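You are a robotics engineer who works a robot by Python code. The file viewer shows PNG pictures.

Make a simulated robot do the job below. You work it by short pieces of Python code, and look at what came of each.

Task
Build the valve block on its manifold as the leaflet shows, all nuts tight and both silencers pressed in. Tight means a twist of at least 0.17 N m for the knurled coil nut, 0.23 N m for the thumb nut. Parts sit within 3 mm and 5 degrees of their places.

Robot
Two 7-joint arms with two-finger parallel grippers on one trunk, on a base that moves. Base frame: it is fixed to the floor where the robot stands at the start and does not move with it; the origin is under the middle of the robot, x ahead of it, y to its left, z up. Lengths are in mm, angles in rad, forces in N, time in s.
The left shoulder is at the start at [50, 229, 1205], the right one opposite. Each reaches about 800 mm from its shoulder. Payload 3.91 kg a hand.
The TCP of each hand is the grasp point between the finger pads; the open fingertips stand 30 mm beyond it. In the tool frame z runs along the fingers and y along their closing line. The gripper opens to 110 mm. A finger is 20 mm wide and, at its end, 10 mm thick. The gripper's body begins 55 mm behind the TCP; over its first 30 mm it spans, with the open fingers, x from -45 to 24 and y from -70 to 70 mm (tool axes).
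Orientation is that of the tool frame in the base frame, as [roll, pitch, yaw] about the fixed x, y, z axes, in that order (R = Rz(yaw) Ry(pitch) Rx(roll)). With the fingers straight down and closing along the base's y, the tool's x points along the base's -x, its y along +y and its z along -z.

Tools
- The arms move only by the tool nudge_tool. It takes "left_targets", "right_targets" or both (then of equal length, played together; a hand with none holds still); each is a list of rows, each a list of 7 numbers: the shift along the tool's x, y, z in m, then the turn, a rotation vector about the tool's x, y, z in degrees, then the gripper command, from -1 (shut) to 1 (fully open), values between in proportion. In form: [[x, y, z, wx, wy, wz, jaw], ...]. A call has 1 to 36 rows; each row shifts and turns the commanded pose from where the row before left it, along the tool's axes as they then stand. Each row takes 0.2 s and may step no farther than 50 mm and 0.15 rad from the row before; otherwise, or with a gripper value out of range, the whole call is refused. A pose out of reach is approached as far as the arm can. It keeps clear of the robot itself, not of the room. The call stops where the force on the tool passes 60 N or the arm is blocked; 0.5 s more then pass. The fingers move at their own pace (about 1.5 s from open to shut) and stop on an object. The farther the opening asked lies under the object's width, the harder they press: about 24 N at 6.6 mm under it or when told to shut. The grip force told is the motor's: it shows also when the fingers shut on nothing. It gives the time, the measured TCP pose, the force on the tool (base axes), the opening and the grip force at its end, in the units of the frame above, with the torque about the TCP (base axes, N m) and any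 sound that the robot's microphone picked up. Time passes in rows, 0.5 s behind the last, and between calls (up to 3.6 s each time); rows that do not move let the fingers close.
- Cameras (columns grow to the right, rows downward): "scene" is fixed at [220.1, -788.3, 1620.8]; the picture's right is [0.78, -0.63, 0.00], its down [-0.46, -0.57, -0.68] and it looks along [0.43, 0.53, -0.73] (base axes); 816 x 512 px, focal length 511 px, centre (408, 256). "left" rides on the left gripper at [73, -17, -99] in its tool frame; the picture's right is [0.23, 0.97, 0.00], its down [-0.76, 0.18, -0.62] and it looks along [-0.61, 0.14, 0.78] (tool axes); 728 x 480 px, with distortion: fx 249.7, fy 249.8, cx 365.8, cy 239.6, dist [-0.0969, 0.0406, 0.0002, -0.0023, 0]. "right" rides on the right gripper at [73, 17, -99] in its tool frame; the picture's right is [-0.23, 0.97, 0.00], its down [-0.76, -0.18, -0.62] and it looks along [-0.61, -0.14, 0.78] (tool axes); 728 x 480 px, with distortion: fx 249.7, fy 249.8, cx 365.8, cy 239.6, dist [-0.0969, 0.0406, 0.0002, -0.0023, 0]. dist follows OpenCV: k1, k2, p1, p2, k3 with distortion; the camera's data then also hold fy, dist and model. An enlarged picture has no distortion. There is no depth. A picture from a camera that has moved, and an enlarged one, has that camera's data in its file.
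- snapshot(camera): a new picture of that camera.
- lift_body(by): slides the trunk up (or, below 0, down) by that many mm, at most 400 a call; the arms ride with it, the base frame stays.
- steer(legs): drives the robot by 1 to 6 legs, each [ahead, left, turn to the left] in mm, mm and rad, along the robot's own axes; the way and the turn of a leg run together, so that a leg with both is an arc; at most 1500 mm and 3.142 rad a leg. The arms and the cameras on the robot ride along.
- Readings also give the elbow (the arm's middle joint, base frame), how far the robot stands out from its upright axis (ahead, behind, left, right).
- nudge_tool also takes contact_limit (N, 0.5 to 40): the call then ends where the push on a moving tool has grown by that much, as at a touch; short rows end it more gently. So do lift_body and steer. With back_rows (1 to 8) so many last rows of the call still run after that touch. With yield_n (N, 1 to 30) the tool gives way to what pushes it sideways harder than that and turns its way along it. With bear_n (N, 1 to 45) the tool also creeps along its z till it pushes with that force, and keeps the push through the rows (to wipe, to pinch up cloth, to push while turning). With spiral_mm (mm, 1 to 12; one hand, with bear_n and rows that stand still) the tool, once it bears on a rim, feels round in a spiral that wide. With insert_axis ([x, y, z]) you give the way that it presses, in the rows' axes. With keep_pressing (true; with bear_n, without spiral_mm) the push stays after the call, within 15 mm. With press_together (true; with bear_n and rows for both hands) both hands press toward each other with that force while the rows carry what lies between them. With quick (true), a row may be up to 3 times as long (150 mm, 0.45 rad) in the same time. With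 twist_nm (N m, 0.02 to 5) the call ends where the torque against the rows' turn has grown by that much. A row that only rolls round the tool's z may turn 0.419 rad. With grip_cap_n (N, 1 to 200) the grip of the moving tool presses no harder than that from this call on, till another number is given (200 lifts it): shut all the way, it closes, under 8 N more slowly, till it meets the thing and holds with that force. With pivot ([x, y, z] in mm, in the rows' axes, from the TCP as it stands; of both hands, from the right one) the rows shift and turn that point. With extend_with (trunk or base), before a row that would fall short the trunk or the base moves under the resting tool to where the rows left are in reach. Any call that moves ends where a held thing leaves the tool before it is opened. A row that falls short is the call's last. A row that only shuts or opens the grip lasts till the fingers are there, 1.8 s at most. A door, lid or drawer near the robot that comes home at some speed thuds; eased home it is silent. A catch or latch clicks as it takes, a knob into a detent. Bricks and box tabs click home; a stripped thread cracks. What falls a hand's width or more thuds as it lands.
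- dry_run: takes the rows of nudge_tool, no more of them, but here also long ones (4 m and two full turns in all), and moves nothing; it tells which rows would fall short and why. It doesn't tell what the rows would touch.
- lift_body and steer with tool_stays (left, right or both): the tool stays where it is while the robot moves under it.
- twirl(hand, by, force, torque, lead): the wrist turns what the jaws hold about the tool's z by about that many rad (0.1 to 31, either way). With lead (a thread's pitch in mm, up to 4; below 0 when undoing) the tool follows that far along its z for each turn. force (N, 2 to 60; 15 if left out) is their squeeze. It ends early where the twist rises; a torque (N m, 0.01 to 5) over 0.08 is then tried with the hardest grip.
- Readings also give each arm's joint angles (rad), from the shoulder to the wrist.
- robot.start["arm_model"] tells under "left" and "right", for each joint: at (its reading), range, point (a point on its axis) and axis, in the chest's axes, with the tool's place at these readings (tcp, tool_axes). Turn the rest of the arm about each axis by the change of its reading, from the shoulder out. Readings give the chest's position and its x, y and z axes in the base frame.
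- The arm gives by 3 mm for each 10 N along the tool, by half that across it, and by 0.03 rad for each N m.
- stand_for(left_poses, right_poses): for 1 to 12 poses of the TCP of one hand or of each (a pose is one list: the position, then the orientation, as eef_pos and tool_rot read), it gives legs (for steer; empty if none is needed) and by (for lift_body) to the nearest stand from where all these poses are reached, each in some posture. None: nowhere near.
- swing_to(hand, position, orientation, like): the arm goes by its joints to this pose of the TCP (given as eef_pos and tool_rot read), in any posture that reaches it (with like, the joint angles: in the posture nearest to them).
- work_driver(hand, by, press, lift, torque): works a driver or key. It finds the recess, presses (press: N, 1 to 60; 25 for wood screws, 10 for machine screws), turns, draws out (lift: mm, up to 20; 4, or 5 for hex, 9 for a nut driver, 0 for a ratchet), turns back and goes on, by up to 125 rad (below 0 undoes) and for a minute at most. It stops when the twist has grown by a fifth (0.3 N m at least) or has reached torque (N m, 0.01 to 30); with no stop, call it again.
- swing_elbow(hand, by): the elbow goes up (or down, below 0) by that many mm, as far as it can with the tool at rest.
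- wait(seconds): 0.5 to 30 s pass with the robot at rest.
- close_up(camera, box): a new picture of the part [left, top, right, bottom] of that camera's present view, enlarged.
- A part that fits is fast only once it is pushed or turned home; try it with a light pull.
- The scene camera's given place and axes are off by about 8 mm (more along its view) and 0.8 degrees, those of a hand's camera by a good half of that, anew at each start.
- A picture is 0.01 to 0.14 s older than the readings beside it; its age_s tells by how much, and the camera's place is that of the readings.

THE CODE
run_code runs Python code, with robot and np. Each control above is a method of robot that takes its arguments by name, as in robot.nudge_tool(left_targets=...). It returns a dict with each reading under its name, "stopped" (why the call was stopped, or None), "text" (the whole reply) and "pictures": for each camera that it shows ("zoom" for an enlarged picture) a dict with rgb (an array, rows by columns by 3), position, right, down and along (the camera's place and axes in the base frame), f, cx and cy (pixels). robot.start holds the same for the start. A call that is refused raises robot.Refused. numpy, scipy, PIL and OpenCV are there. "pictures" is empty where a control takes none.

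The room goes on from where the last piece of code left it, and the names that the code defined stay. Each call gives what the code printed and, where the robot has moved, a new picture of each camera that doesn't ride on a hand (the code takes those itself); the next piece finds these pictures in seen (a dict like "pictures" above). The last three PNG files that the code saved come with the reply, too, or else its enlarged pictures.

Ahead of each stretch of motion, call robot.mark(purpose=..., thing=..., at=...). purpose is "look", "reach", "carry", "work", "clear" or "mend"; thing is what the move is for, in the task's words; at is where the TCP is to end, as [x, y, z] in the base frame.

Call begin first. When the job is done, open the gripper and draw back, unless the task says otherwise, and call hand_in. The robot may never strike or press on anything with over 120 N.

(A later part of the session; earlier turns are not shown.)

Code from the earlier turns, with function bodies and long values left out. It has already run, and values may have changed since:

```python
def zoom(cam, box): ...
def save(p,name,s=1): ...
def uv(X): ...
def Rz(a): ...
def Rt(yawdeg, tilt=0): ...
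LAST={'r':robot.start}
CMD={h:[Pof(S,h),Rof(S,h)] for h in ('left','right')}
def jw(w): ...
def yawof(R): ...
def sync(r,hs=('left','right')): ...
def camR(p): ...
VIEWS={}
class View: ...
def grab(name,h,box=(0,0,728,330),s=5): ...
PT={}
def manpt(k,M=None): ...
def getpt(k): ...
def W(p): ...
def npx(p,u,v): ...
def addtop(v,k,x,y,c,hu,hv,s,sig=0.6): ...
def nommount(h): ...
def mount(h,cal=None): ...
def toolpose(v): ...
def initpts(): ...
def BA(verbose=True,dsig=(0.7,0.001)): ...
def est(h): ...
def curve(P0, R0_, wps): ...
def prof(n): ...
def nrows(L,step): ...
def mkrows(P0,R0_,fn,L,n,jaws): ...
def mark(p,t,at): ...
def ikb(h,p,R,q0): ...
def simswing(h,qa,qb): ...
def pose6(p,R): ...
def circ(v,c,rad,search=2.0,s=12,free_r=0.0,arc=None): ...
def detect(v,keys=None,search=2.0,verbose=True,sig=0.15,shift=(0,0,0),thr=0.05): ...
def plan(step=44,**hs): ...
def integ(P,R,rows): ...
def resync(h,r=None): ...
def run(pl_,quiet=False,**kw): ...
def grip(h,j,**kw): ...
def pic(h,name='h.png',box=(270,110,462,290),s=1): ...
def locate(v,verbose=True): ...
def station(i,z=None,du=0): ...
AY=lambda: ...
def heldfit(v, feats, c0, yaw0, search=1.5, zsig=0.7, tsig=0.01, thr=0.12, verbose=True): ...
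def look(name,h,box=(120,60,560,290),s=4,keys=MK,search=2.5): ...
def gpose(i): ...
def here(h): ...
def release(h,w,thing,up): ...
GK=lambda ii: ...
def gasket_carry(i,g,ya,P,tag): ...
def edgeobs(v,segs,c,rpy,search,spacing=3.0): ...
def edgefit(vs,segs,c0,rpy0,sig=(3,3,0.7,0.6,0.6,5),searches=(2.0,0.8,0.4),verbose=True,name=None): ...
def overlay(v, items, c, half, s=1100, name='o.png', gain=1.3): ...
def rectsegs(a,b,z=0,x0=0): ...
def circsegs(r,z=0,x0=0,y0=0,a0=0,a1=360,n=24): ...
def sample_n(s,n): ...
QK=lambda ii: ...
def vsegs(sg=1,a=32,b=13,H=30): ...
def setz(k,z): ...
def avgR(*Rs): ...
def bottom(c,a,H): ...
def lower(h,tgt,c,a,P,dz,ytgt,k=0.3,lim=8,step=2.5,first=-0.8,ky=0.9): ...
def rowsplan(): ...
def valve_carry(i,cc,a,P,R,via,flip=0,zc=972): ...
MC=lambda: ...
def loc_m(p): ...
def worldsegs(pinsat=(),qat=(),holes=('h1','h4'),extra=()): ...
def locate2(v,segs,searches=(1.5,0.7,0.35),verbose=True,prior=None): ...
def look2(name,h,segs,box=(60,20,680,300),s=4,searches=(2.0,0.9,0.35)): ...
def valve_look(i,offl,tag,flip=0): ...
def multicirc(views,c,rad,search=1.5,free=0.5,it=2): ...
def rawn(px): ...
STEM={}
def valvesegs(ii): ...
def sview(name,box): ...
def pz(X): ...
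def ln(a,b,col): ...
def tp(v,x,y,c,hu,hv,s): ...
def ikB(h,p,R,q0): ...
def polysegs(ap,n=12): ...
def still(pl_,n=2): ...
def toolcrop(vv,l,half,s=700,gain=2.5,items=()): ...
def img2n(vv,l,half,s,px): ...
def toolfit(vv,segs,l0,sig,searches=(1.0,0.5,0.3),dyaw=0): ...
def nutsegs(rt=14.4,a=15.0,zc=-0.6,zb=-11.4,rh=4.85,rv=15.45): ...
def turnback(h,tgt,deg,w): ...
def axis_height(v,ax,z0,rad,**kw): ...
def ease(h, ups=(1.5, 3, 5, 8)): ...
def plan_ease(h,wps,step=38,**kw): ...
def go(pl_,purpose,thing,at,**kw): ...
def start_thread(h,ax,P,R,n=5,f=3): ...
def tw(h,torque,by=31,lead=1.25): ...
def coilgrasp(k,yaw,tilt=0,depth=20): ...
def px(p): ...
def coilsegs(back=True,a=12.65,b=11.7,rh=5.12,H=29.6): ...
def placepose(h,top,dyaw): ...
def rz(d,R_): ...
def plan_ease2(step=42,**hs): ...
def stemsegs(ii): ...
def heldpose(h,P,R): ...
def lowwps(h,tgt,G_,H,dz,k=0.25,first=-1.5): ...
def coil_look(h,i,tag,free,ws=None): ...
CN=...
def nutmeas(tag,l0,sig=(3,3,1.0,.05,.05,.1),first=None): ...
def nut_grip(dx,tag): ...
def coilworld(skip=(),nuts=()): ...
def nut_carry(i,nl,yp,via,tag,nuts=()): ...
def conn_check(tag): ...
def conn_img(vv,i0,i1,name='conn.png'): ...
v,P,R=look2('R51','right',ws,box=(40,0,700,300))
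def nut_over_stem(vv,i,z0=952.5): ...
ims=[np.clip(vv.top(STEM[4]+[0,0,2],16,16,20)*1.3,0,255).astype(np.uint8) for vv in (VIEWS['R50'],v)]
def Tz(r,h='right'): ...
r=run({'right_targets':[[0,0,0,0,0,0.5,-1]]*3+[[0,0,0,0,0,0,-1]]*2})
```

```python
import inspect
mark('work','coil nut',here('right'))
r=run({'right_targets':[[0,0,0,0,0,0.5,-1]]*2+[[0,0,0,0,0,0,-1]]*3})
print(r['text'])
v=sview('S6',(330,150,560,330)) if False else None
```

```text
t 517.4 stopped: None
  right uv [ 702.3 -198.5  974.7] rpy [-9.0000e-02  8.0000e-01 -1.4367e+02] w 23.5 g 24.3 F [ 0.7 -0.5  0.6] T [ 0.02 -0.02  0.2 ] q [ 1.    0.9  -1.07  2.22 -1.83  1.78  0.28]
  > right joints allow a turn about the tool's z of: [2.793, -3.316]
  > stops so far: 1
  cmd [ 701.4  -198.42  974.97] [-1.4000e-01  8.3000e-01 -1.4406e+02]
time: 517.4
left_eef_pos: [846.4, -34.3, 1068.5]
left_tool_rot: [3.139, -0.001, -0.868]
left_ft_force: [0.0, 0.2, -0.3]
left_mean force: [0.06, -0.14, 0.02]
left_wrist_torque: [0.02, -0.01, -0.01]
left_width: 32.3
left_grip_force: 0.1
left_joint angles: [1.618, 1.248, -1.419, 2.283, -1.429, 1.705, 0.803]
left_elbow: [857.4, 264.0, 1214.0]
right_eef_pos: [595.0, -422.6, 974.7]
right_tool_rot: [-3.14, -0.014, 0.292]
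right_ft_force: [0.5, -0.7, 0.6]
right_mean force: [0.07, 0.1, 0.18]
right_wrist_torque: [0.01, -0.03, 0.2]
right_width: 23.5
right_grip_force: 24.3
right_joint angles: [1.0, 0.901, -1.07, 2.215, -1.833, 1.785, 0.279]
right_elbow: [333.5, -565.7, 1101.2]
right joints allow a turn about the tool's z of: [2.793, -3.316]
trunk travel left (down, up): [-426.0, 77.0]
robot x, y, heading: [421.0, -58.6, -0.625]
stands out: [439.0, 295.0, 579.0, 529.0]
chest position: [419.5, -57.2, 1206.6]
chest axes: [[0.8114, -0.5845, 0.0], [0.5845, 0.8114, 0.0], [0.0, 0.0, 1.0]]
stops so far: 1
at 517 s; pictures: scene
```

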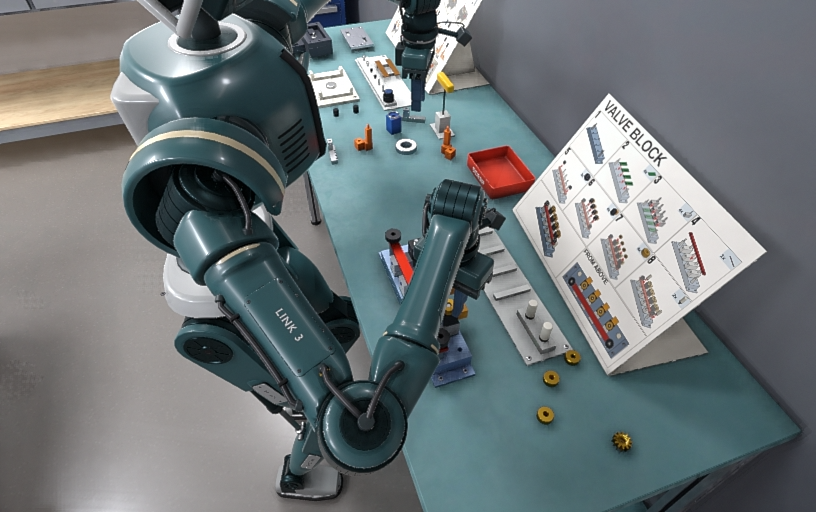

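```python
resync('right')
release('right',37,'coil nut',45)
c0=here('right');Rg=CMD['right'][1]
t=np.array(PT['n3'])+[0,0,21.7];print(PT['n3'],t)
Rp=Rt(-20)
wps=[(c0+[0,0,40],Rg),((745,-290,1012),Rt(-85)),(t+[-5,8,55],Rt(-22)),(t+[0,0,25],Rp),(t,Rp)]
pl=still(plan_ease('right',wps,step=40))
print(len(pl['right_targets']),robot.dry_run(**pl)['text'])
```

```text
[ 797.66432247 -379.55171267  860.62236354] [ 797.66432247 -379.55171267  882.32236354]
28 every row is in reach
at 518 s; pictures: scene
```

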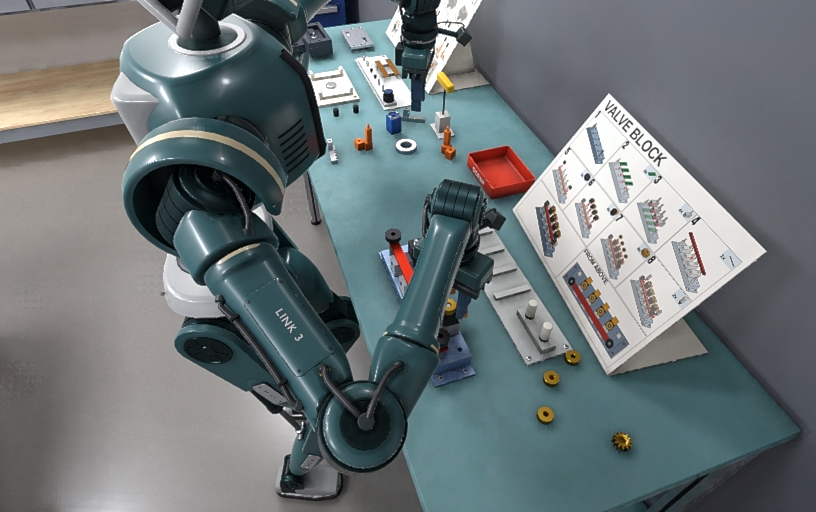

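```python
r=go(pl,'reach','coil nut',t)
v,P,R,nl,c,a=nutmeas('R52',(0,0,-21.7),first=2.5)
print(nl,c,a)
overlay(v,[(CN,c,a)],c,(30,22),s=900,gain=1.2)
```

```text
28 every row is in reach
t 523.7 stopped: None
  right uv [ 796.1 -380.7  881.5] rpy [-2.000e-02  6.000e-02 -2.048e+01] w 37.7 g 0.0 F [ 0.4 -0.4  0. ] T [ 0.    0.02 -0.01] q [ 1.08  0.94 -1.27  1.47 -1.84  1.45 -2.56]
  > right joints allow a turn about the tool's z of: [6.109, -0.349]
  > stops so far: 1
  cmd [ 797.66 -379.55  882.32] [  0.   0. -20.]
edgefit [ 798.25 -378.84  860.6 ] [  0.     0.   -20.44] n 33 inl 33 med 0.033
  in tool [  0.66   1.73 -22.03] rp [0. 0.] dyaw 0.0
[  0.65760395   1.72611116 -22.02763976] [ 798.24550456 -378.83542434  860.59936629] [ 2.33226425e-04  4.45816094e-04 -2.04403939e+01]
at 524 s; pictures: scene, o.png
```

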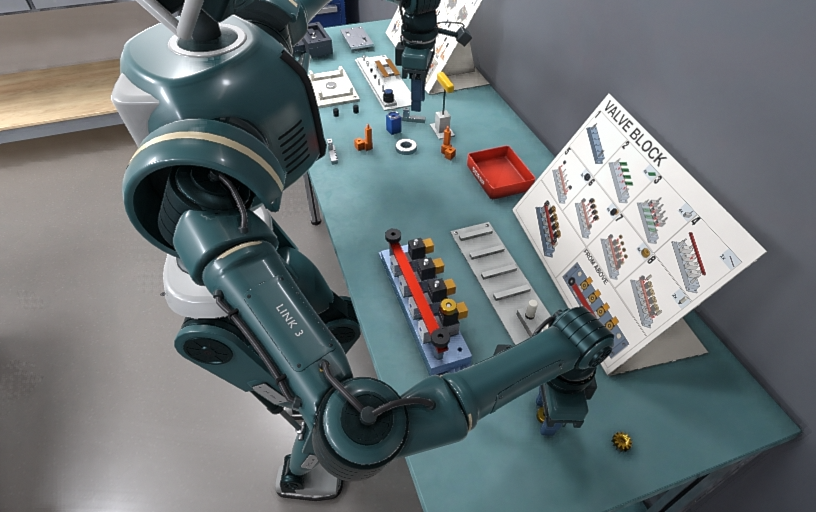

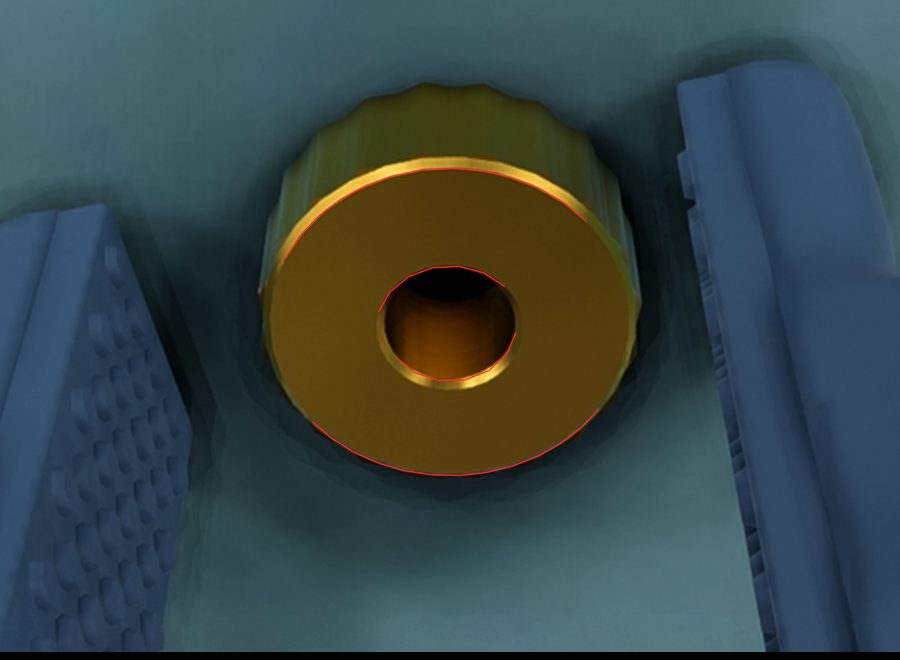

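```python
nl=nut_grip(0.66,'R53');print(nl)
```

```text
w 23.7 24.0
edgefit [ 797.68 -380.6   860.73] [ -0.    -0.   -20.44] n 33 inl 33 med 0.028
  in tool [  0.21  -0.15 -21.62] rp [-0. -0.] dyaw 0.0
[  0.21158859  -0.15440271 -21.62139418]
at 525 s; pictures: scene, 1119_zoom.png, 1120_zoom.png
```

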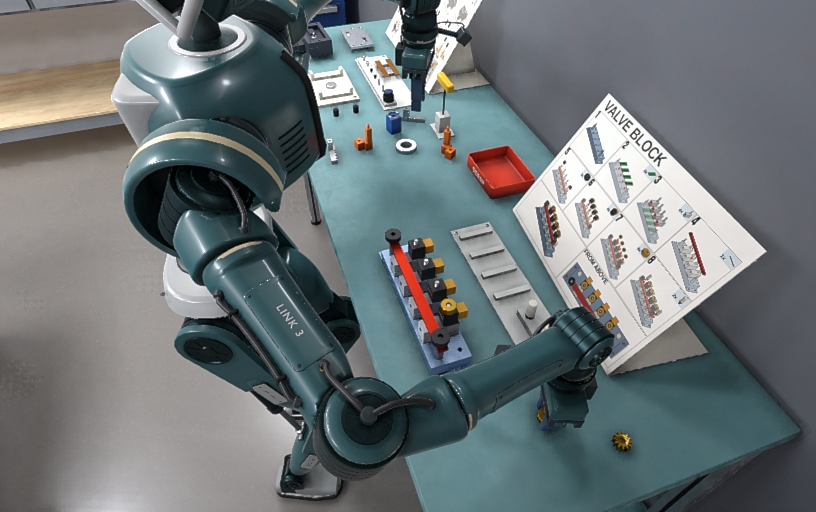

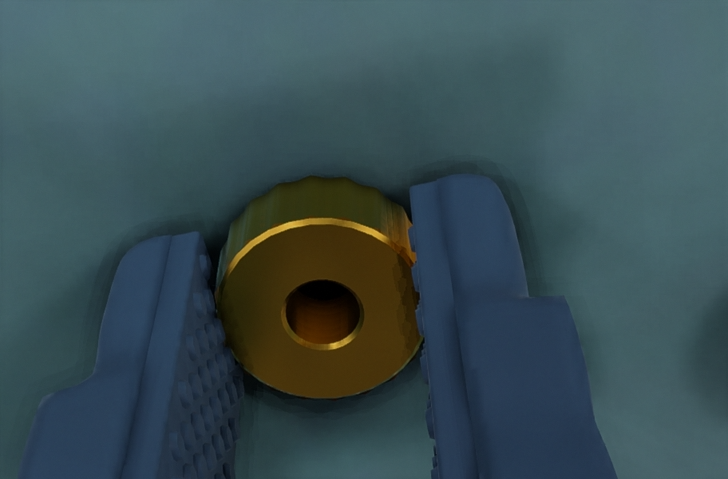

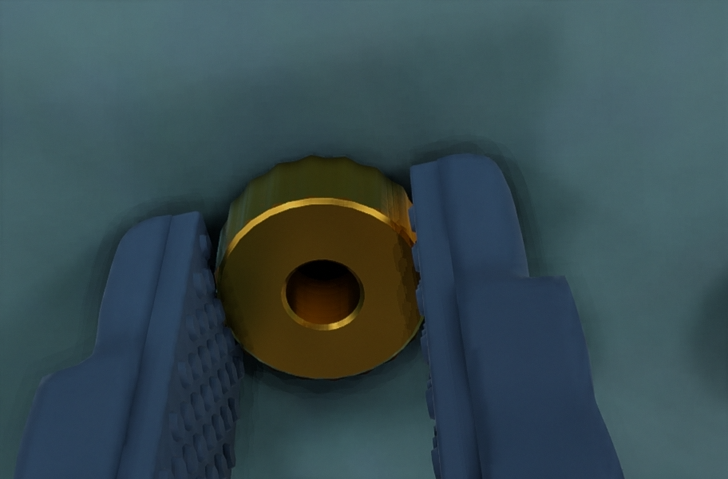

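```python
nl=np.array([0.15,-0.15,-21.8])
v,P,R,c,a,nl2=nut_carry(3,nl,20,[((735,-275,1008),0.5)],'R54',nuts=(4,))
print(nl2,c,a,uv(P))
```

```text
18 every row is in reach
t 528.4 stopped: None
  right uv [ 701.1 -146.1  987.2] rpy [-0.15 -0.06 19.81] w 23.7 g 24.3 F [ 1.1  0.4 -0.8] T [0.02 0.04 0.03] q [ 1.23  0.78 -1.3   2.23 -1.75  1.74 -2.36]
  > right joints allow a turn about the tool's z of: [5.411, -0.524]
  > stops so far: 1
  cmd [ 702.51 -146.27  986.3 ] [-0.    0.09 20.  ]
loc2 R54 n 312 inl 250 med 0.054 d [-0.29 -0.5  -1.04] [ 3.3 -1.   2.8] tool [ 700.89 -147.55  987.08] [-0.05 -0.08 19.86] -cmd [-1.61 -1.28  0.78]
shift seen [ 0.13 -0.03  0.  ] (np.float64(11.94249440187077), 0.40866642523289876, 1.2428946363106967)
edgefit [ 701.7  -147.56  964.54] [-0.    0.   19.86] n 33 inl 29 med 0.006
  in tool [  0.75  -0.28 -22.54] rp [-0.  0.] dyaw -0.0
corr [  1.     1.21 -14.06]
[  0.75112518  -0.28462196 -22.53588689] [ 701.69632602 -147.56264209  964.54173496] [-6.00433234e-05  1.59949569e-03  1.98606729e+01] [ 700.89318084 -147.55013183  987.07762185]
at 528 s; pictures: scene, o.png
```

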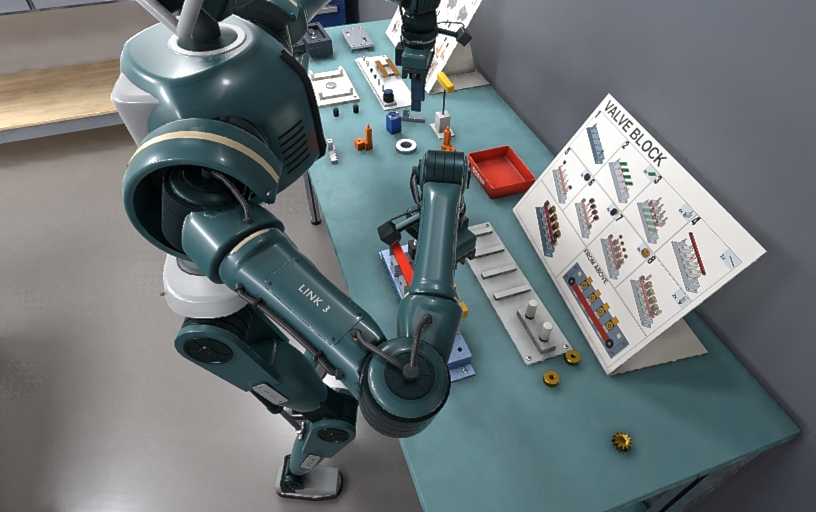

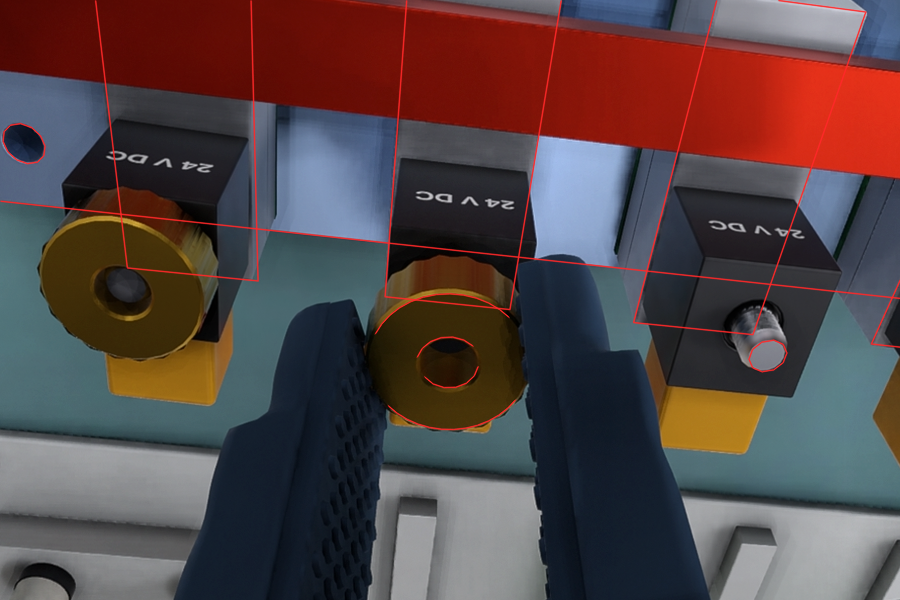

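```python
nl=np.array([0.3,-0.2,-21.9])
c=uv(P)+Rz(np.radians(yawof(R)[2]))@nl;print(c,STEM[3]-c)
mark('carry','coil nut',[STEM[3][0],STEM[3][1],980])
r=lower('right',STEM[3],c,[0,0,0],P,-11,0,k=0.25,lim=4,step=2.0,first=-0.6)
ws=coilworld((3,),(4,))
v,P,R=look2('R55','right',ws,box=(40,10,700,300))
vb=grab('R55b','right',(295,150,440,250),s=5);vb.d=v.d.copy()
y_=yawof(R)[2];res=circ(vb,uv(P)+Rz(np.radians(y_))@nl,12.0,2.0);l0=Rz(-np.radians(y_))@(res[0]-uv(P));print('shift seen',(l0-nl).round(2),res[1:])
c=uv(P)+Rz(np.radians(y_))@nl;print(c,STEM[3]-c)
overlay(v,[(CN,c,[0,0,y_]),(ws,MC(),(0,0,AY()))],c+[0,0,-20],(75,50),s=900,gain=1.2)
```

```text
[ 701.24328411 -147.63631591  965.17762185] [  1.45705829   1.27926724 -14.69256476]
shift [1.05 0.96]
t 530.5 stopped: stopped in row 8 (right hand): the force on the tool changed by as much as was asked; the commanded pose now lies on the row's line, as far along as the tool got
  right uv [ 702.6 -146.3  981.3] rpy [-0.15 -0.06 19.81] w 23.7 g 24.8 F [0.7 0.6 1. ] T [ 0.01  0.04 -0.02] q [ 1.22  0.77 -1.31  2.22 -1.77  1.73 -2.37]
  > right joints allow a turn about the tool's z of: [5.411, -0.524]
  > stops so far: 1
  > stopped in row 8 (right hand): the force on the tool changed by as much as was asked; the commanded pose now lies on the row's line, as far along as the tool got
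  cmd [ 702.25 -145.9   981.07] [-1.800e-01 -1.000e-02  1.984e+01]
loc2 R55 n 304 inl 242 med 0.047 d [ 0.27 -1.29 -0.94] [ 3.2 -1.7  0.6] tool [ 702.24 -146.4   979.97] [-0.04 -0.07 19.9 ] -cmd [-0.01 -0.5  -1.1 ]
shift seen [-0.02  0.02  0.  ] (np.float64(11.917032990492757), 0.44549283068176393, 1.173760619459273)
[ 702.58968765 -146.48302321  958.06545361] [ 0.11065475  0.12597454 -7.58039653]
at 531 s; pictures: scene, o.png
```

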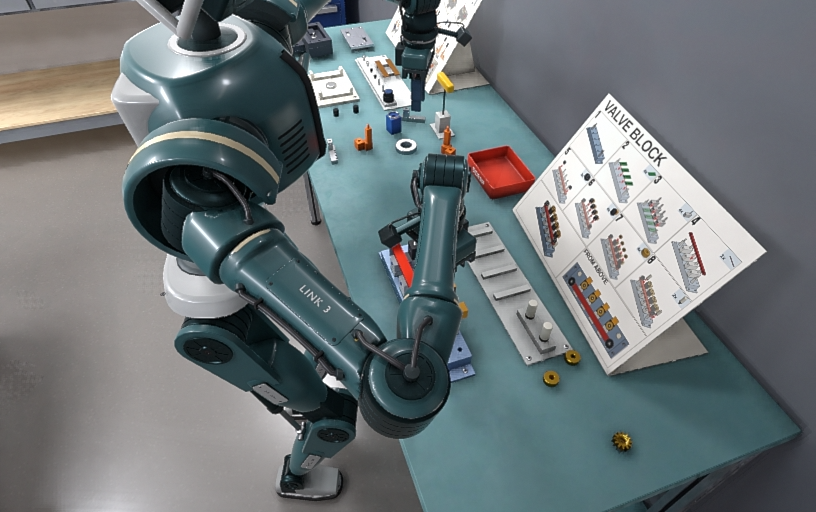

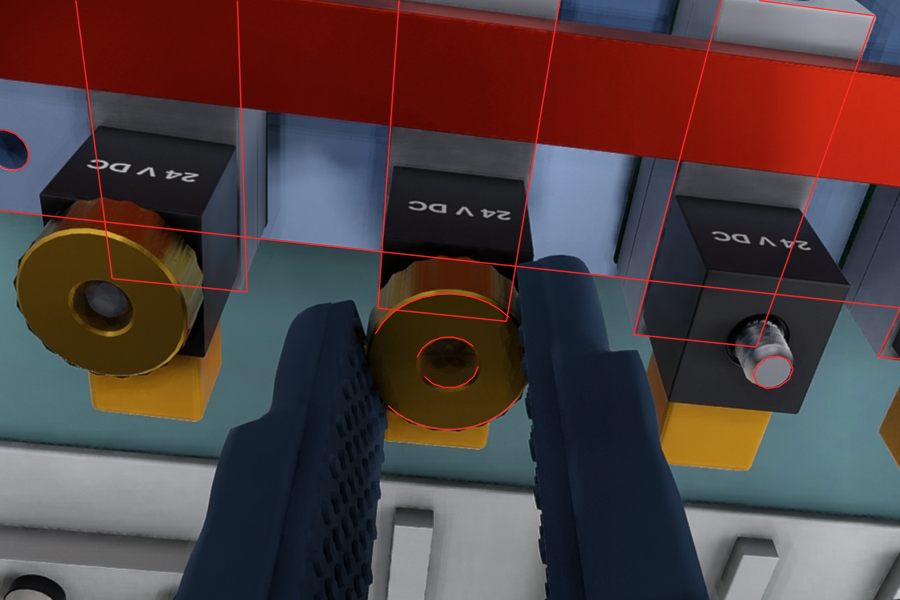

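```python
mark('work','coil nut',[STEM[3][0],STEM[3][1],975])
r=start_thread('right',STEM[3],P,R,n=13)
resync('right')
v=grab('R56','right',(295,150,440,250),s=5)
print(nut_over_stem(v,3,957))
save(v.top(np.r_[STEM[3][:2],957],40,30,12))
```

```text
t 534.0 stopped: None
  right uv [ 702.7 -146.   978.4] rpy [-0.09  0.   87.13] w 23.7 g 23.9 F [ 0.3 -0.2  2.9] T [0.02 0.02 0.03] q [ 0.85  0.64 -0.91  2.22 -1.95  2.03  2.64]
  > right joints allow a turn about the tool's z of: [0.349, -5.76]
  > stops so far: 1
((np.float64(955.48), array([-0.03,  0.01]), np.float64(12.22), 1.41), (np.float64(955.39), array([-0.01,  0.  ]), np.float64(4.94), 2.14), array([1.92, 3.  , 0.  ]), np.float64(2.07), 0.32)
Traceback (most recent call last):
  File "code115", line 6, in <module>
    save(v.top(np.r_[STEM[3][:2],957],40,30,12))
    ~~~~^^^^^^^^^^^^^^^^^^^^^^^^^^^^^^^^^^^^^^^^
TypeError: save() missing 1 required positional argument: 'name'
at 534 s; pictures: scene, 1164_zoom.png, 1165_zoom.png
```

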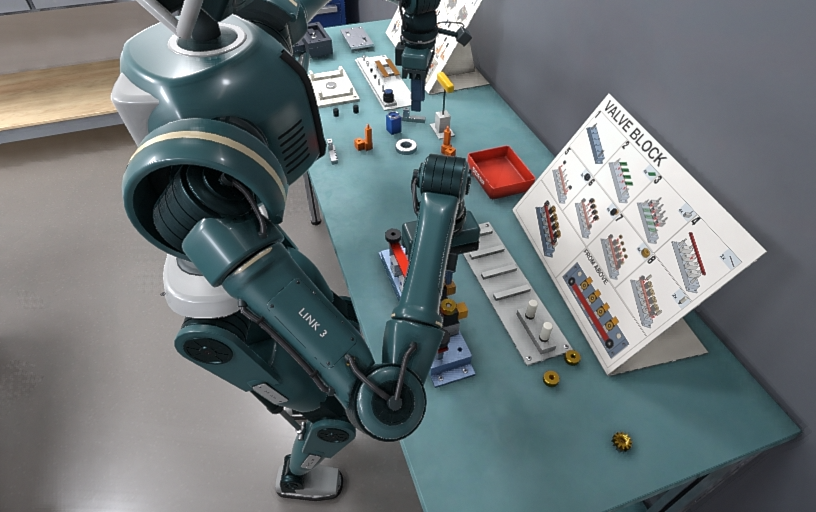

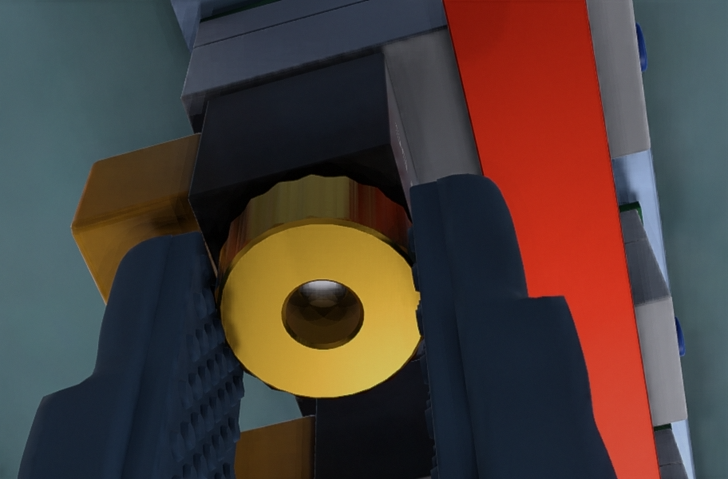

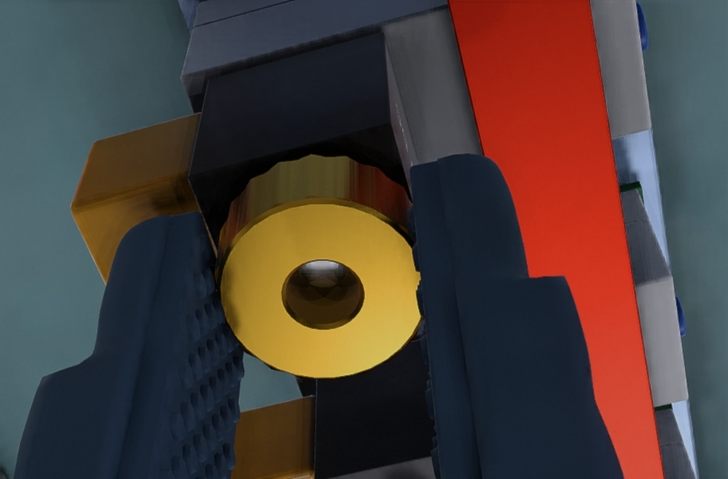

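```python
r=tw('right',0.25)
print(r['text'][:600])
v=grab('R57','right',(295,150,440,250),s=5)
print(nut_over_stem(v,3))
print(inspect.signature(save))
```

```text
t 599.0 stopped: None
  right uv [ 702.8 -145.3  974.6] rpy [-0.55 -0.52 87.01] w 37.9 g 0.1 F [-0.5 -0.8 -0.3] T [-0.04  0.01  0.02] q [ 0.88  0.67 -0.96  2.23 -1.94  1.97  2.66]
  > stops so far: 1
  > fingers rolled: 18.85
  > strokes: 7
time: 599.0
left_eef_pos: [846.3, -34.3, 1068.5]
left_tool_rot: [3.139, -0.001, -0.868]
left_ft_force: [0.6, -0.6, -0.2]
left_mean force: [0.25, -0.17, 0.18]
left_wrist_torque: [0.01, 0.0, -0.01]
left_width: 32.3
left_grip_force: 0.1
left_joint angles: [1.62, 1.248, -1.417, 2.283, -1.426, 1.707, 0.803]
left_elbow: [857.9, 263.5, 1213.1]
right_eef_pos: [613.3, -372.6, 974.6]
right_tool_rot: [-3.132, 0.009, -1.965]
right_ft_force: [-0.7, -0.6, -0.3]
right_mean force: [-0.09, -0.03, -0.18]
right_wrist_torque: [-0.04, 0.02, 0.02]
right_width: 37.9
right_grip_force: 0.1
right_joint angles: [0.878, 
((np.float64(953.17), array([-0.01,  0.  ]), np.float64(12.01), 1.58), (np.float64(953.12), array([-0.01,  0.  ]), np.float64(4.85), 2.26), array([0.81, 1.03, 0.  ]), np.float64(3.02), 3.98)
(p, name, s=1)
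at 599 s; pictures: scene, 1169_zoom.png, 1170_zoom.png
```

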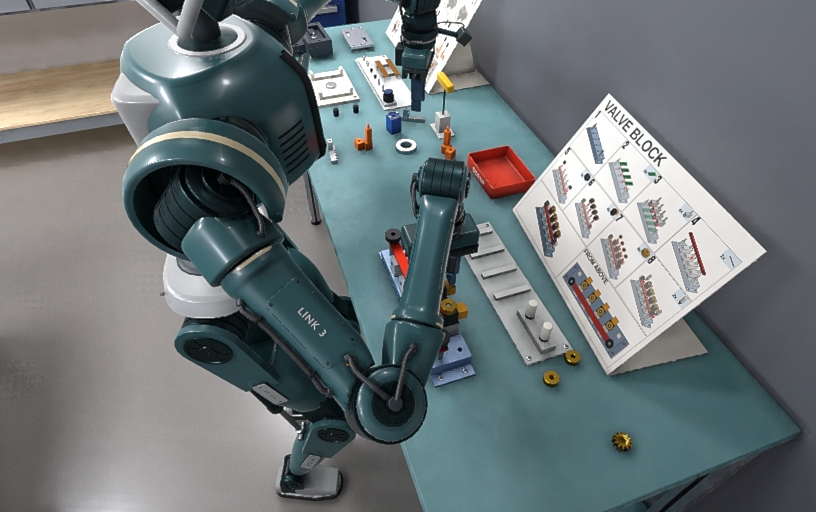

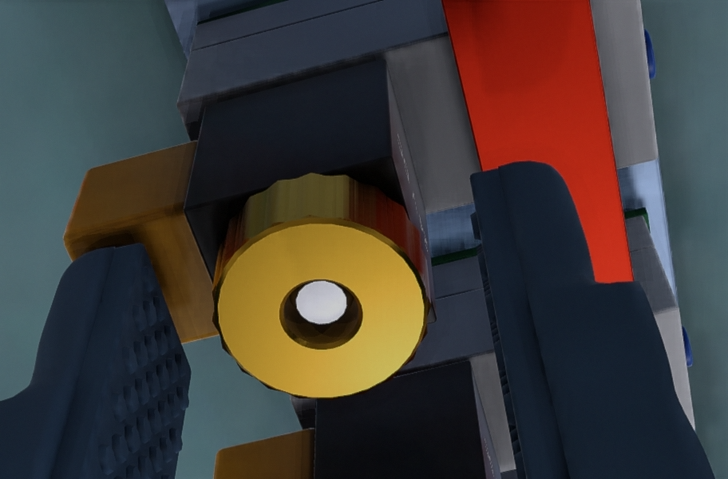

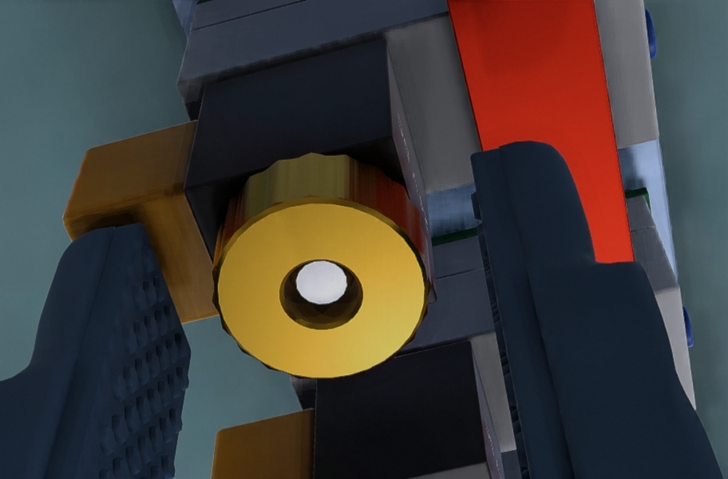

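```python
def nut_in_tool(v,i):
    s_=circ(v,STEM[i],2.96,2.0);ax=s_[0];P,R=toolpose(v)
    return ax,P,R,(ax-uv(P)).round(2)
ax,P,R,d=nut_in_tool(v,3);print(ax,uv(P),d,here('right'),yawof(R),yawof(CMD['right'][1]))
def backturn(v,i,deg,w=33):
    ax,P,R,d=nut_in_tool(v,i)
    c0=here('right');y0=yawof(CMD['right'][1])[2]
    t=np.array([c0[0]+0.8*d[0],c0[1]+0.8*d[1],c0[2]+(ax[2]+2.6+21.8-uv(P)[2])])
    wps=[(c0+(t-c0)*f,Rt(y0+deg*f)) for f in (0.25,0.5,0.75,1.0)]
    pl=plan(right=dict(wps=wps,jaw=jw(w),at=0.5))
    return pl,t
pl,t=backturn(v,3,110);print(t,len(pl['right_targets']),np.round(pl['right_targets'],4))
```

```text
[ 703.50936064 -145.32371997  950.48505709] [ 703.10612862 -145.13547054  974.09816102] [  0.4   -0.19 -23.61] [ 702.92960965 -145.20681486  974.34908051] [-0.51281814 -0.49757697 87.00854839] [-0.53121813 -0.50661991 87.01116937]
[ 703.24960965 -145.35881486  975.13597657] 17 [[ 0.0000e+00 -0.0000e+00 -0.0000e+00 -4.9100e-02  2.4400e-02 -1.3088e+00
  -3.1090e-01]
 [ 0.0000e+00 -0.0000e+00 -0.0000e+00 -1.4050e-01  7.6800e-02 -3.9265e+00
  -3.1090e-01]
 [ 0.0000e+00 -0.0000e+00 -0.0000e+00 -2.0260e-01  1.2870e-01 -6.5447e+00
  -3.1090e-01]
 [ 0.0000e+00 -0.0000e+00 -1.0000e-04 -1.6920e-01  1.2610e-01 -7.8554e+00
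  -3.1090e-01]
 [ 0.0000e+00 -0.0000e+00 -1.0000e-04 -6.2700e-02  5.2100e-02 -7.8575e+00
  -3.1090e-01]
 [ 0.0000e+00 -0.0000e+00 -1.0000e-04 -0.0000e+00  0.0000e+00 -7.8580e+00
  -3.1090e-01]
 [ 0.0000e+00 -0.0000e+00 -1.0000e-04  0.0000e+00  0.0000e+00 -7.8580e+00
  -3.1090e-01]
 [ 0.0000e+00 -0.0000e+00 -1.0000e-04  0.0000e+00  0.0000e+00 -7.8580e+00
  -3.1090e-01]
 [ 0.0000e+00 -0.0000e+00 -1.0000e-04  0.0000e+00  0.0000e+00 -7.8580e+00
  -4.0000e-01]
 [ 0.0000e+00 -0.0000e+00 -1.0000e-04  0.0000e+00  0.0000e+00 -7.8580e+00
  -4.0000e-01]
 [ 0.0000e+00 -0.0000e+00 -1.0000e-04  0.0000e+00  0.0000e+00 -7.8580e+00
  -4.0000e-01]
 [ 0.0000e+00  0.0000e+00 -1.0000e-04  0.0000e+00  0.0000e+00 -7.8580e+00
  -4.0000e-01]
 [ 0.0000e+00  0.0000e+00 -1.0000e-04  0.0000e+00  0.0000e+00 -7.8580e+00
  -4.0000e-01]
 [ 0.0000e+00  0.0000e+00 -1.0000e-04  0.0000e+00  0.0000e+00 -7.8580e+00
  -4.0000e-01]
 [ 0.0000e+00  0.0000e+00 -0.0000e+00  0.0000e+00  0.0000e+00 -6.5483e+00
  -4.0000e-01]
 [ 0.0000e+00  0.0000e+00 -0.0000e+00  0.0000e+00  0.0000e+00 -3.9290e+00
  -4.0000e-01]
 [ 0.0000e+00  0.0000e+00 -0.0000e+00  0.0000e+00  0.0000e+00 -1.3097e+00
  -4.0000e-01]]
at 599 s; pictures: none, as the robot has not moved
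```

```python
def tighten(i,n=36,dd=2.0,tq=0.2):
    r=grip('right',-1,quiet=True);print('w',r['right_width'],r['right_grip_force'],'Tz',Tz(r),r['right_ft_force'])
    r=run({'right_targets':[[0,0,0,0,0,dd,-1]]*n},twist_nm=tq)
    return r
r=go(pl,'work','coil nut',t)
r=tighten(3)
print(r['text'][:200])
v=grab('R58','right',(295,150,440,250),s=5)
print(nut_over_stem(v,3))
save(v.top(np.r_[STEM[3][:2],953],40,30,10),'o.png')
```

```text
17 every row is in reach
t 602.6 stopped: None
  right uv [ 701.8 -145.4  975.9] rpy [   0.38    0.   -162.69] w 32.9 g 0.0 F [ 0.7  0.9 -0.6] T [ 0.02  0.01 -0.01] q [ 1.2   0.77 -1.32  2.22 -1.79  1.72  0.82]
  > right joints allow a turn about the tool's z of: [2.269, -3.84]
  > stops so far: 1
  cmd [ 703.25 -145.36  975.14] [   0.      0.   -162.99]
w 23.8 23.9 Tz 0.01 [0.6, 0.0, 0.3]
t 611.1 stopped: None
  right uv [ 701.8 -145.6  975.4] rpy [1.5000e-01 1.1000e-01 1.2529e+02] w 23.8 g 23.3 F [-0.6  0.2 -0.2] T [ 0.03 -0.01  0.13] q [ 1.13  0.76 -1.24  2.22 -1.82  1.78  2.06]
  > right joints allow a turn about the tool's z of: [0.873, -5.061]
  > stops so far: 1
  cmd [ 703.25 -145.36  975.14] [  0.     0.   125.01]
time: 611.1
left_eef_pos: [846.3, -34.3, 1068.5]
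left_tool_rot: [3.139, -0.001, -0.868]
left_ft_force: [1.0, 0.2, 0.0]
left_wrist_torque: [0.0, 0.0, 0.01]
left_width: 32.3
left_grip_force: 0.0
left_jo
((np.float64(952.98), array([-0.01, -0.01]), np.float64(12.01), 0.43), (np.float64(952.95), array([0., 0.]), np.float64(4.85), 2.15), array([-0.26,  0.71,  0.  ]), np.float64(3.03), 3.46)
at 611 s; pictures: scene, o.png
```

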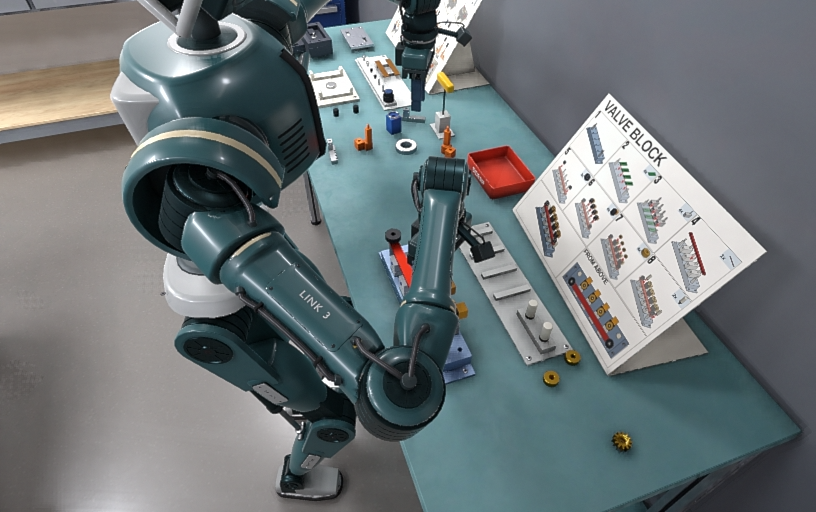

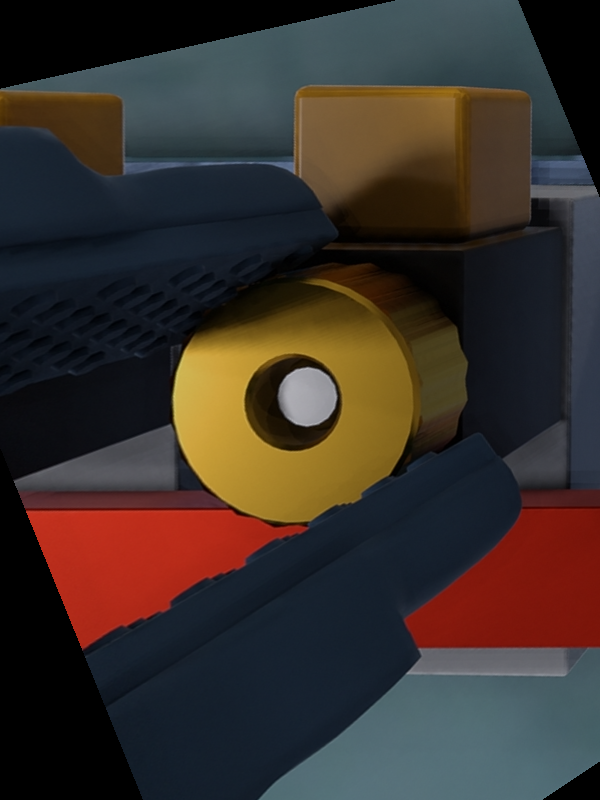

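```python
r=run({'right_targets':[[0,0,0,0,0,1.0,-1]]*30},twist_nm=0.11)
print(r['right_wrist_torque'])
v=grab('R59','right',(295,150,440,250),s=5)
print(nut_over_stem(v,3))
save(v.top(np.r_[STEM[3][:2],953],40,30,10),'o.png')
```

```text
t 617.1 stopped: stopped in row 21 (right hand): the torque grew by the amount asked; the commanded pose is now the measured one
  right uv [ 701.7 -145.6  975.4] rpy [ 3.0000e-02 -1.1000e-01  1.0512e+02] w 23.8 g 24.8 F [-0.4  0.5  0.2] T [-0.02 -0.05  0.05] q [ 1.1   0.75 -1.21  2.22 -1.83  1.79  2.4 ]
  > right joints allow a turn about the tool's z of: [0.524, -5.411]
  > stops so far: 1
  > stopped in row 21 (right hand): the torque grew by the amount asked; the commanded pose is now the measured one
  cmd [ 701.7  -145.8   975.67] [ 3.0000e-02 -8.0000e-02  1.0515e+02]
[-0.04, -0.04, 0.05]
((np.float64(952.97), array([-0.01, -0.  ]), np.float64(12.09), 0.68), (np.float64(952.93), array([0.01, 0.  ]), np.float64(4.87), 2.87), array([-0.78,  0.7 ,  0.  ]), np.float64(3.05), 4.2)
at 617 s; pictures: scene, o.png
```

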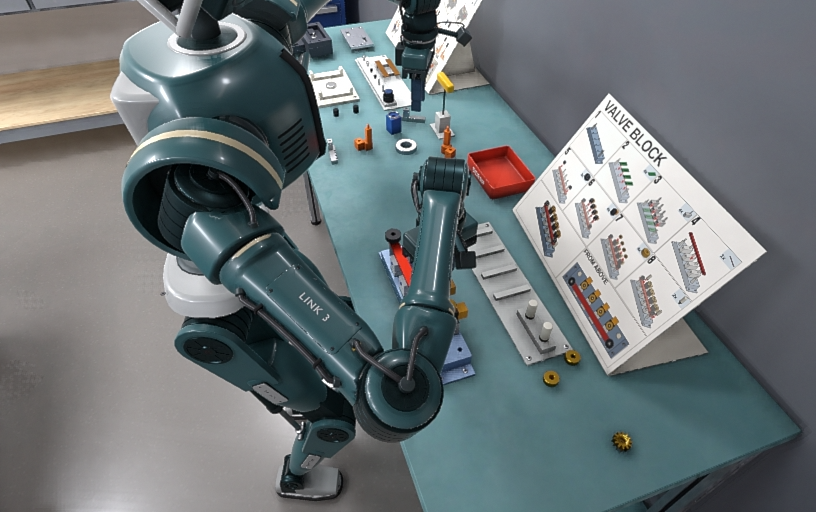

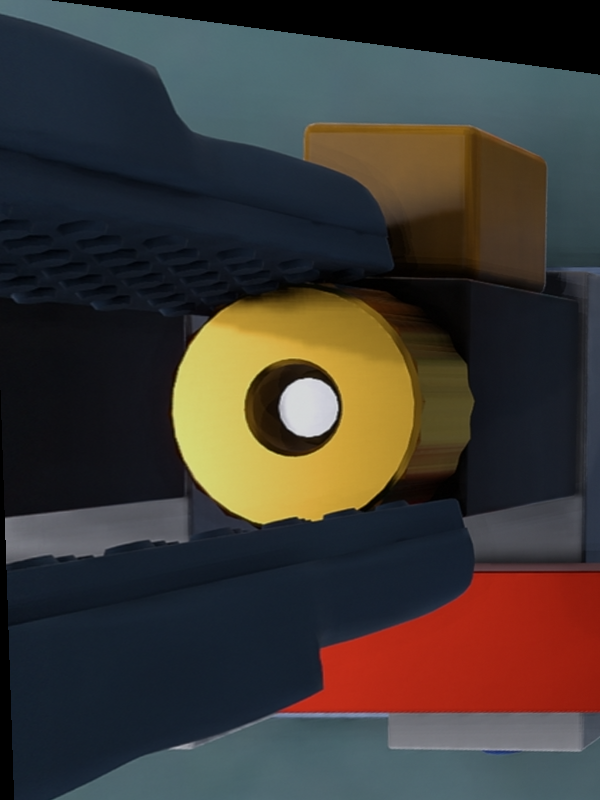

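```python
def Tmean(n=6):
    out=[]
    for k in range(n):
        s=robot.snapshot(camera='scene')
        if 'right_wrist_torque' in s: out.append(s['right_wrist_torque'][2])
    return out
r=run({'right_targets':[[0,0,0,0,0,0.75,-1]]*4+[[0,0,0,0,0,0,-1]]*2})
print(r['right_wrist_torque'],Tmean())
save(v.top(np.r_[STEM[3][:2],953],20,15,5),'o.png')
```

```text
t 618.3 stopped: None
  right uv [ 701.7 -145.3  975.4] rpy [3.0000e-02 0.0000e+00 1.0277e+02] w 23.8 g 24.1 F [ 0.5 -0.1  0.5] T [-0.02  0.    0.21] q [ 1.1   0.75 -1.2   2.22 -1.83  1.8   2.44]
  > right joints allow a turn about the tool's z of: [0.524, -5.411]
  > stops so far: 1
  cmd [ 701.7  -145.8   975.67] [ 3.0000e-02 -7.0000e-02  1.0215e+02]
[-0.02, 0.01, 0.21] []
at 618 s; pictures: scene, o.png
```

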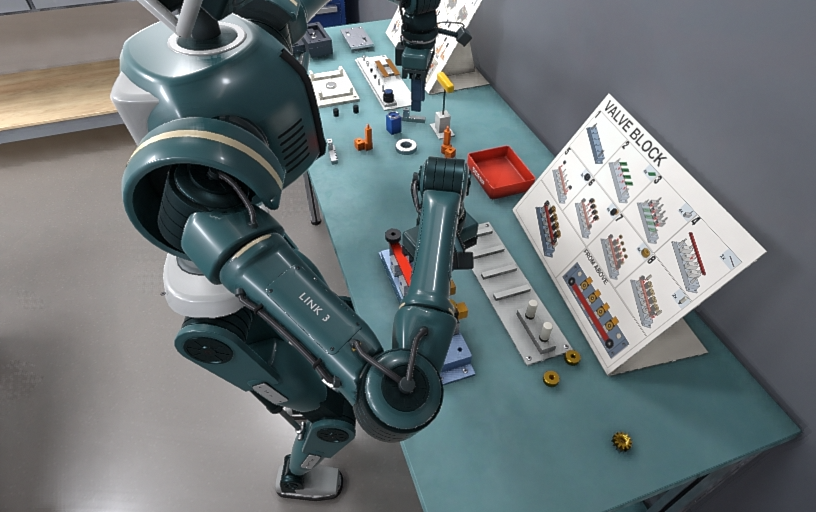

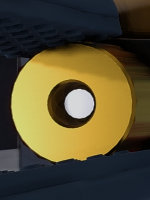

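```python
r=run({'right_targets':[[0,0,0,0,0,1.5,-1]]*4+[[0,0,0,0,0,0,-1]]*1})
print(r['right_wrist_torque'])
r=robot.wait(seconds=0.5);print(r['right_wrist_torque']);LAST['r']=r
v=grab('R60','right',(255,120,480,280),s=4)
print(nut_over_stem(v,3))
save(v.top(np.r_[STEM[3][:2],942],45,40,9),'o.png')
```

```text
t 619.4 stopped: None
  right uv [ 701.7 -145.   975.4] rpy [3.000e-02 0.000e+00 9.652e+01] w 24.0 g 24.1 F [0.3 0.3 0.2] T [-0.   -0.05  0.19] q [ 1.09  0.75 -1.2   2.22 -1.83  1.8   2.55]
  > right joints allow a turn about the tool's z of: [0.524, -5.585]
  > stops so far: 1
  cmd [ 701.7  -145.8   975.67] [ 4.000e-02 -7.000e-02  9.615e+01]
[-0.02, -0.05, 0.19]
[0.02, 0.02, 0.2]
((np.float64(952.94), array([-0.01,  0.  ]), np.float64(11.99), 1.3), (np.float64(952.88), array([ 0., -0.]), np.float64(4.81), 2.71), array([-0.09,  0.01,  0.  ]), np.float64(3.04), 3.77)
at 620 s; pictures: scene, o.png
```

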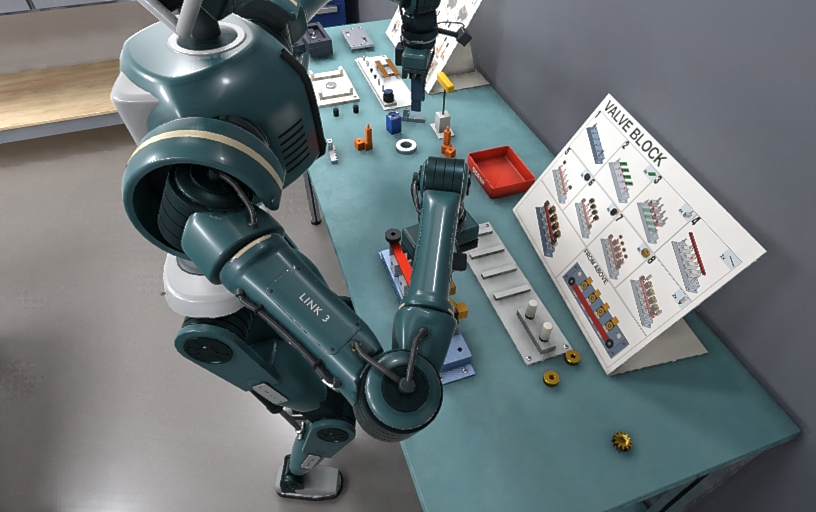

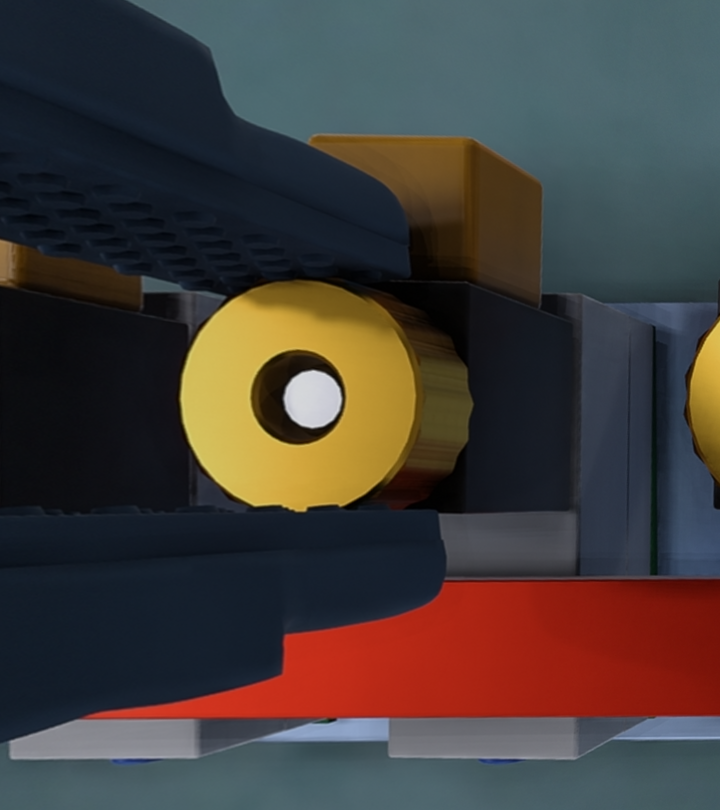

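```python
ims=[]
for k in ['R57','R58','R59','R60']:
    vv=VIEWS[k];s_=circ(vv,STEM[3],2.96,2.0);ax=s_[0]
    im=np.array(vv.top(np.r_[ax[:2],942.2],17,17,14))
    im=(255*(im/255.)**0.6).astype(np.uint8)
    ims.append(im)
save(np.vstack([np.hstack(ims[:2]),np.hstack(ims[2:])]),'o.png')
```

```text
at 620 s; pictures: o.png
```

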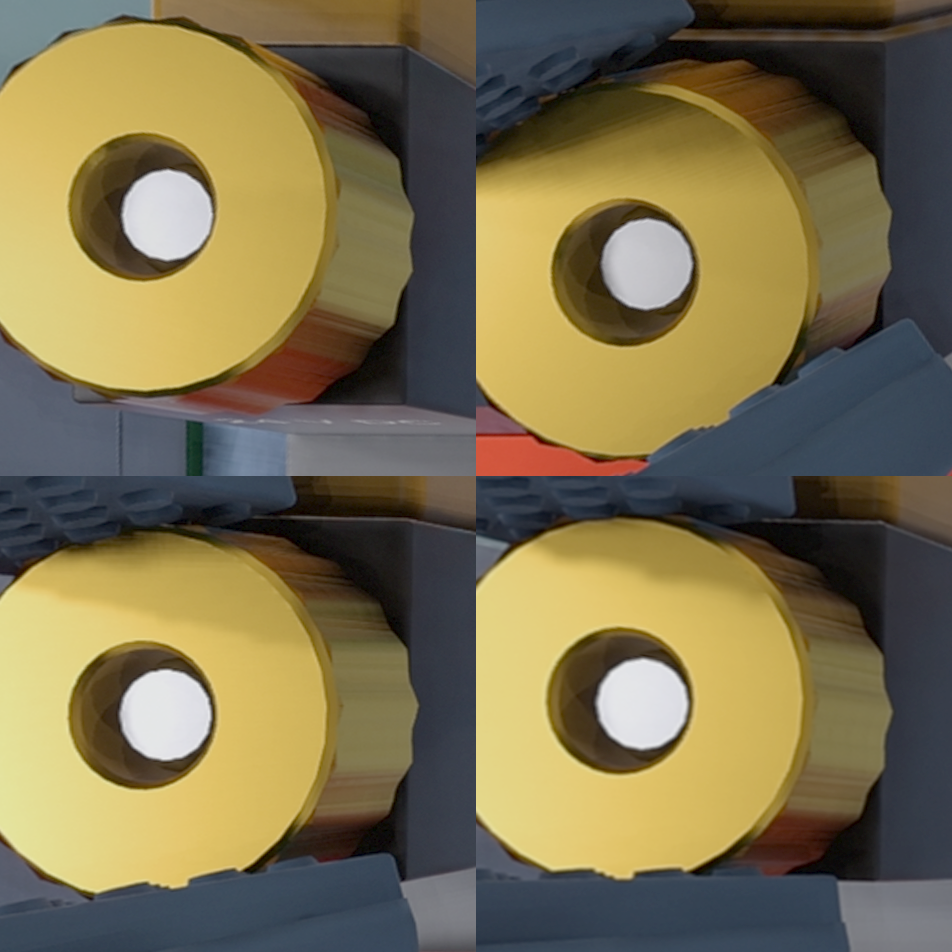

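```python
resync('right')
release('right',37,'coil nut',45)
c0=here('right');Rg=CMD['right'][1];y0=yawof(Rg)[2];print(y0)
t=np.array(PT['n2'])+[0,0,21.7];t[2]=882.3;print(PT['n2'],t)
Rp=Rt(-50)
wps=[(c0+[0,0,35],Rt(y0+15)),((730,-185,1018),Rt(y0+70)),((775,-250,1012),Rt(y0+135)),(t+[-12,16,75],Rt(y0+195)),(t+[0,0,25],Rp),(t,Rp)]
pl=plan_ease('right',wps,step=40)
print(len(pl['right_targets']))
if len(pl['right_targets'])<=34: pl=still(pl)
print(robot.dry_run(**pl)['text'])
save(v.top(np.r_[STEM[3][:2],953],20,15,5),'o.png')
```

```text
96.48811421343588
[ 838.58415051 -326.02733001  860.58633905] [ 838.58415051 -326.02733001  882.3       ]
38
Traceback (most recent call last):
  File "code123", line 10, in <module>
    print(robot.dry_run(**pl)['text'])
          ~~~~~~~~~~~~~^^^^^^
Refused: the rows must be a list of 1 to 36 entries
at 621 s; pictures: scene
```

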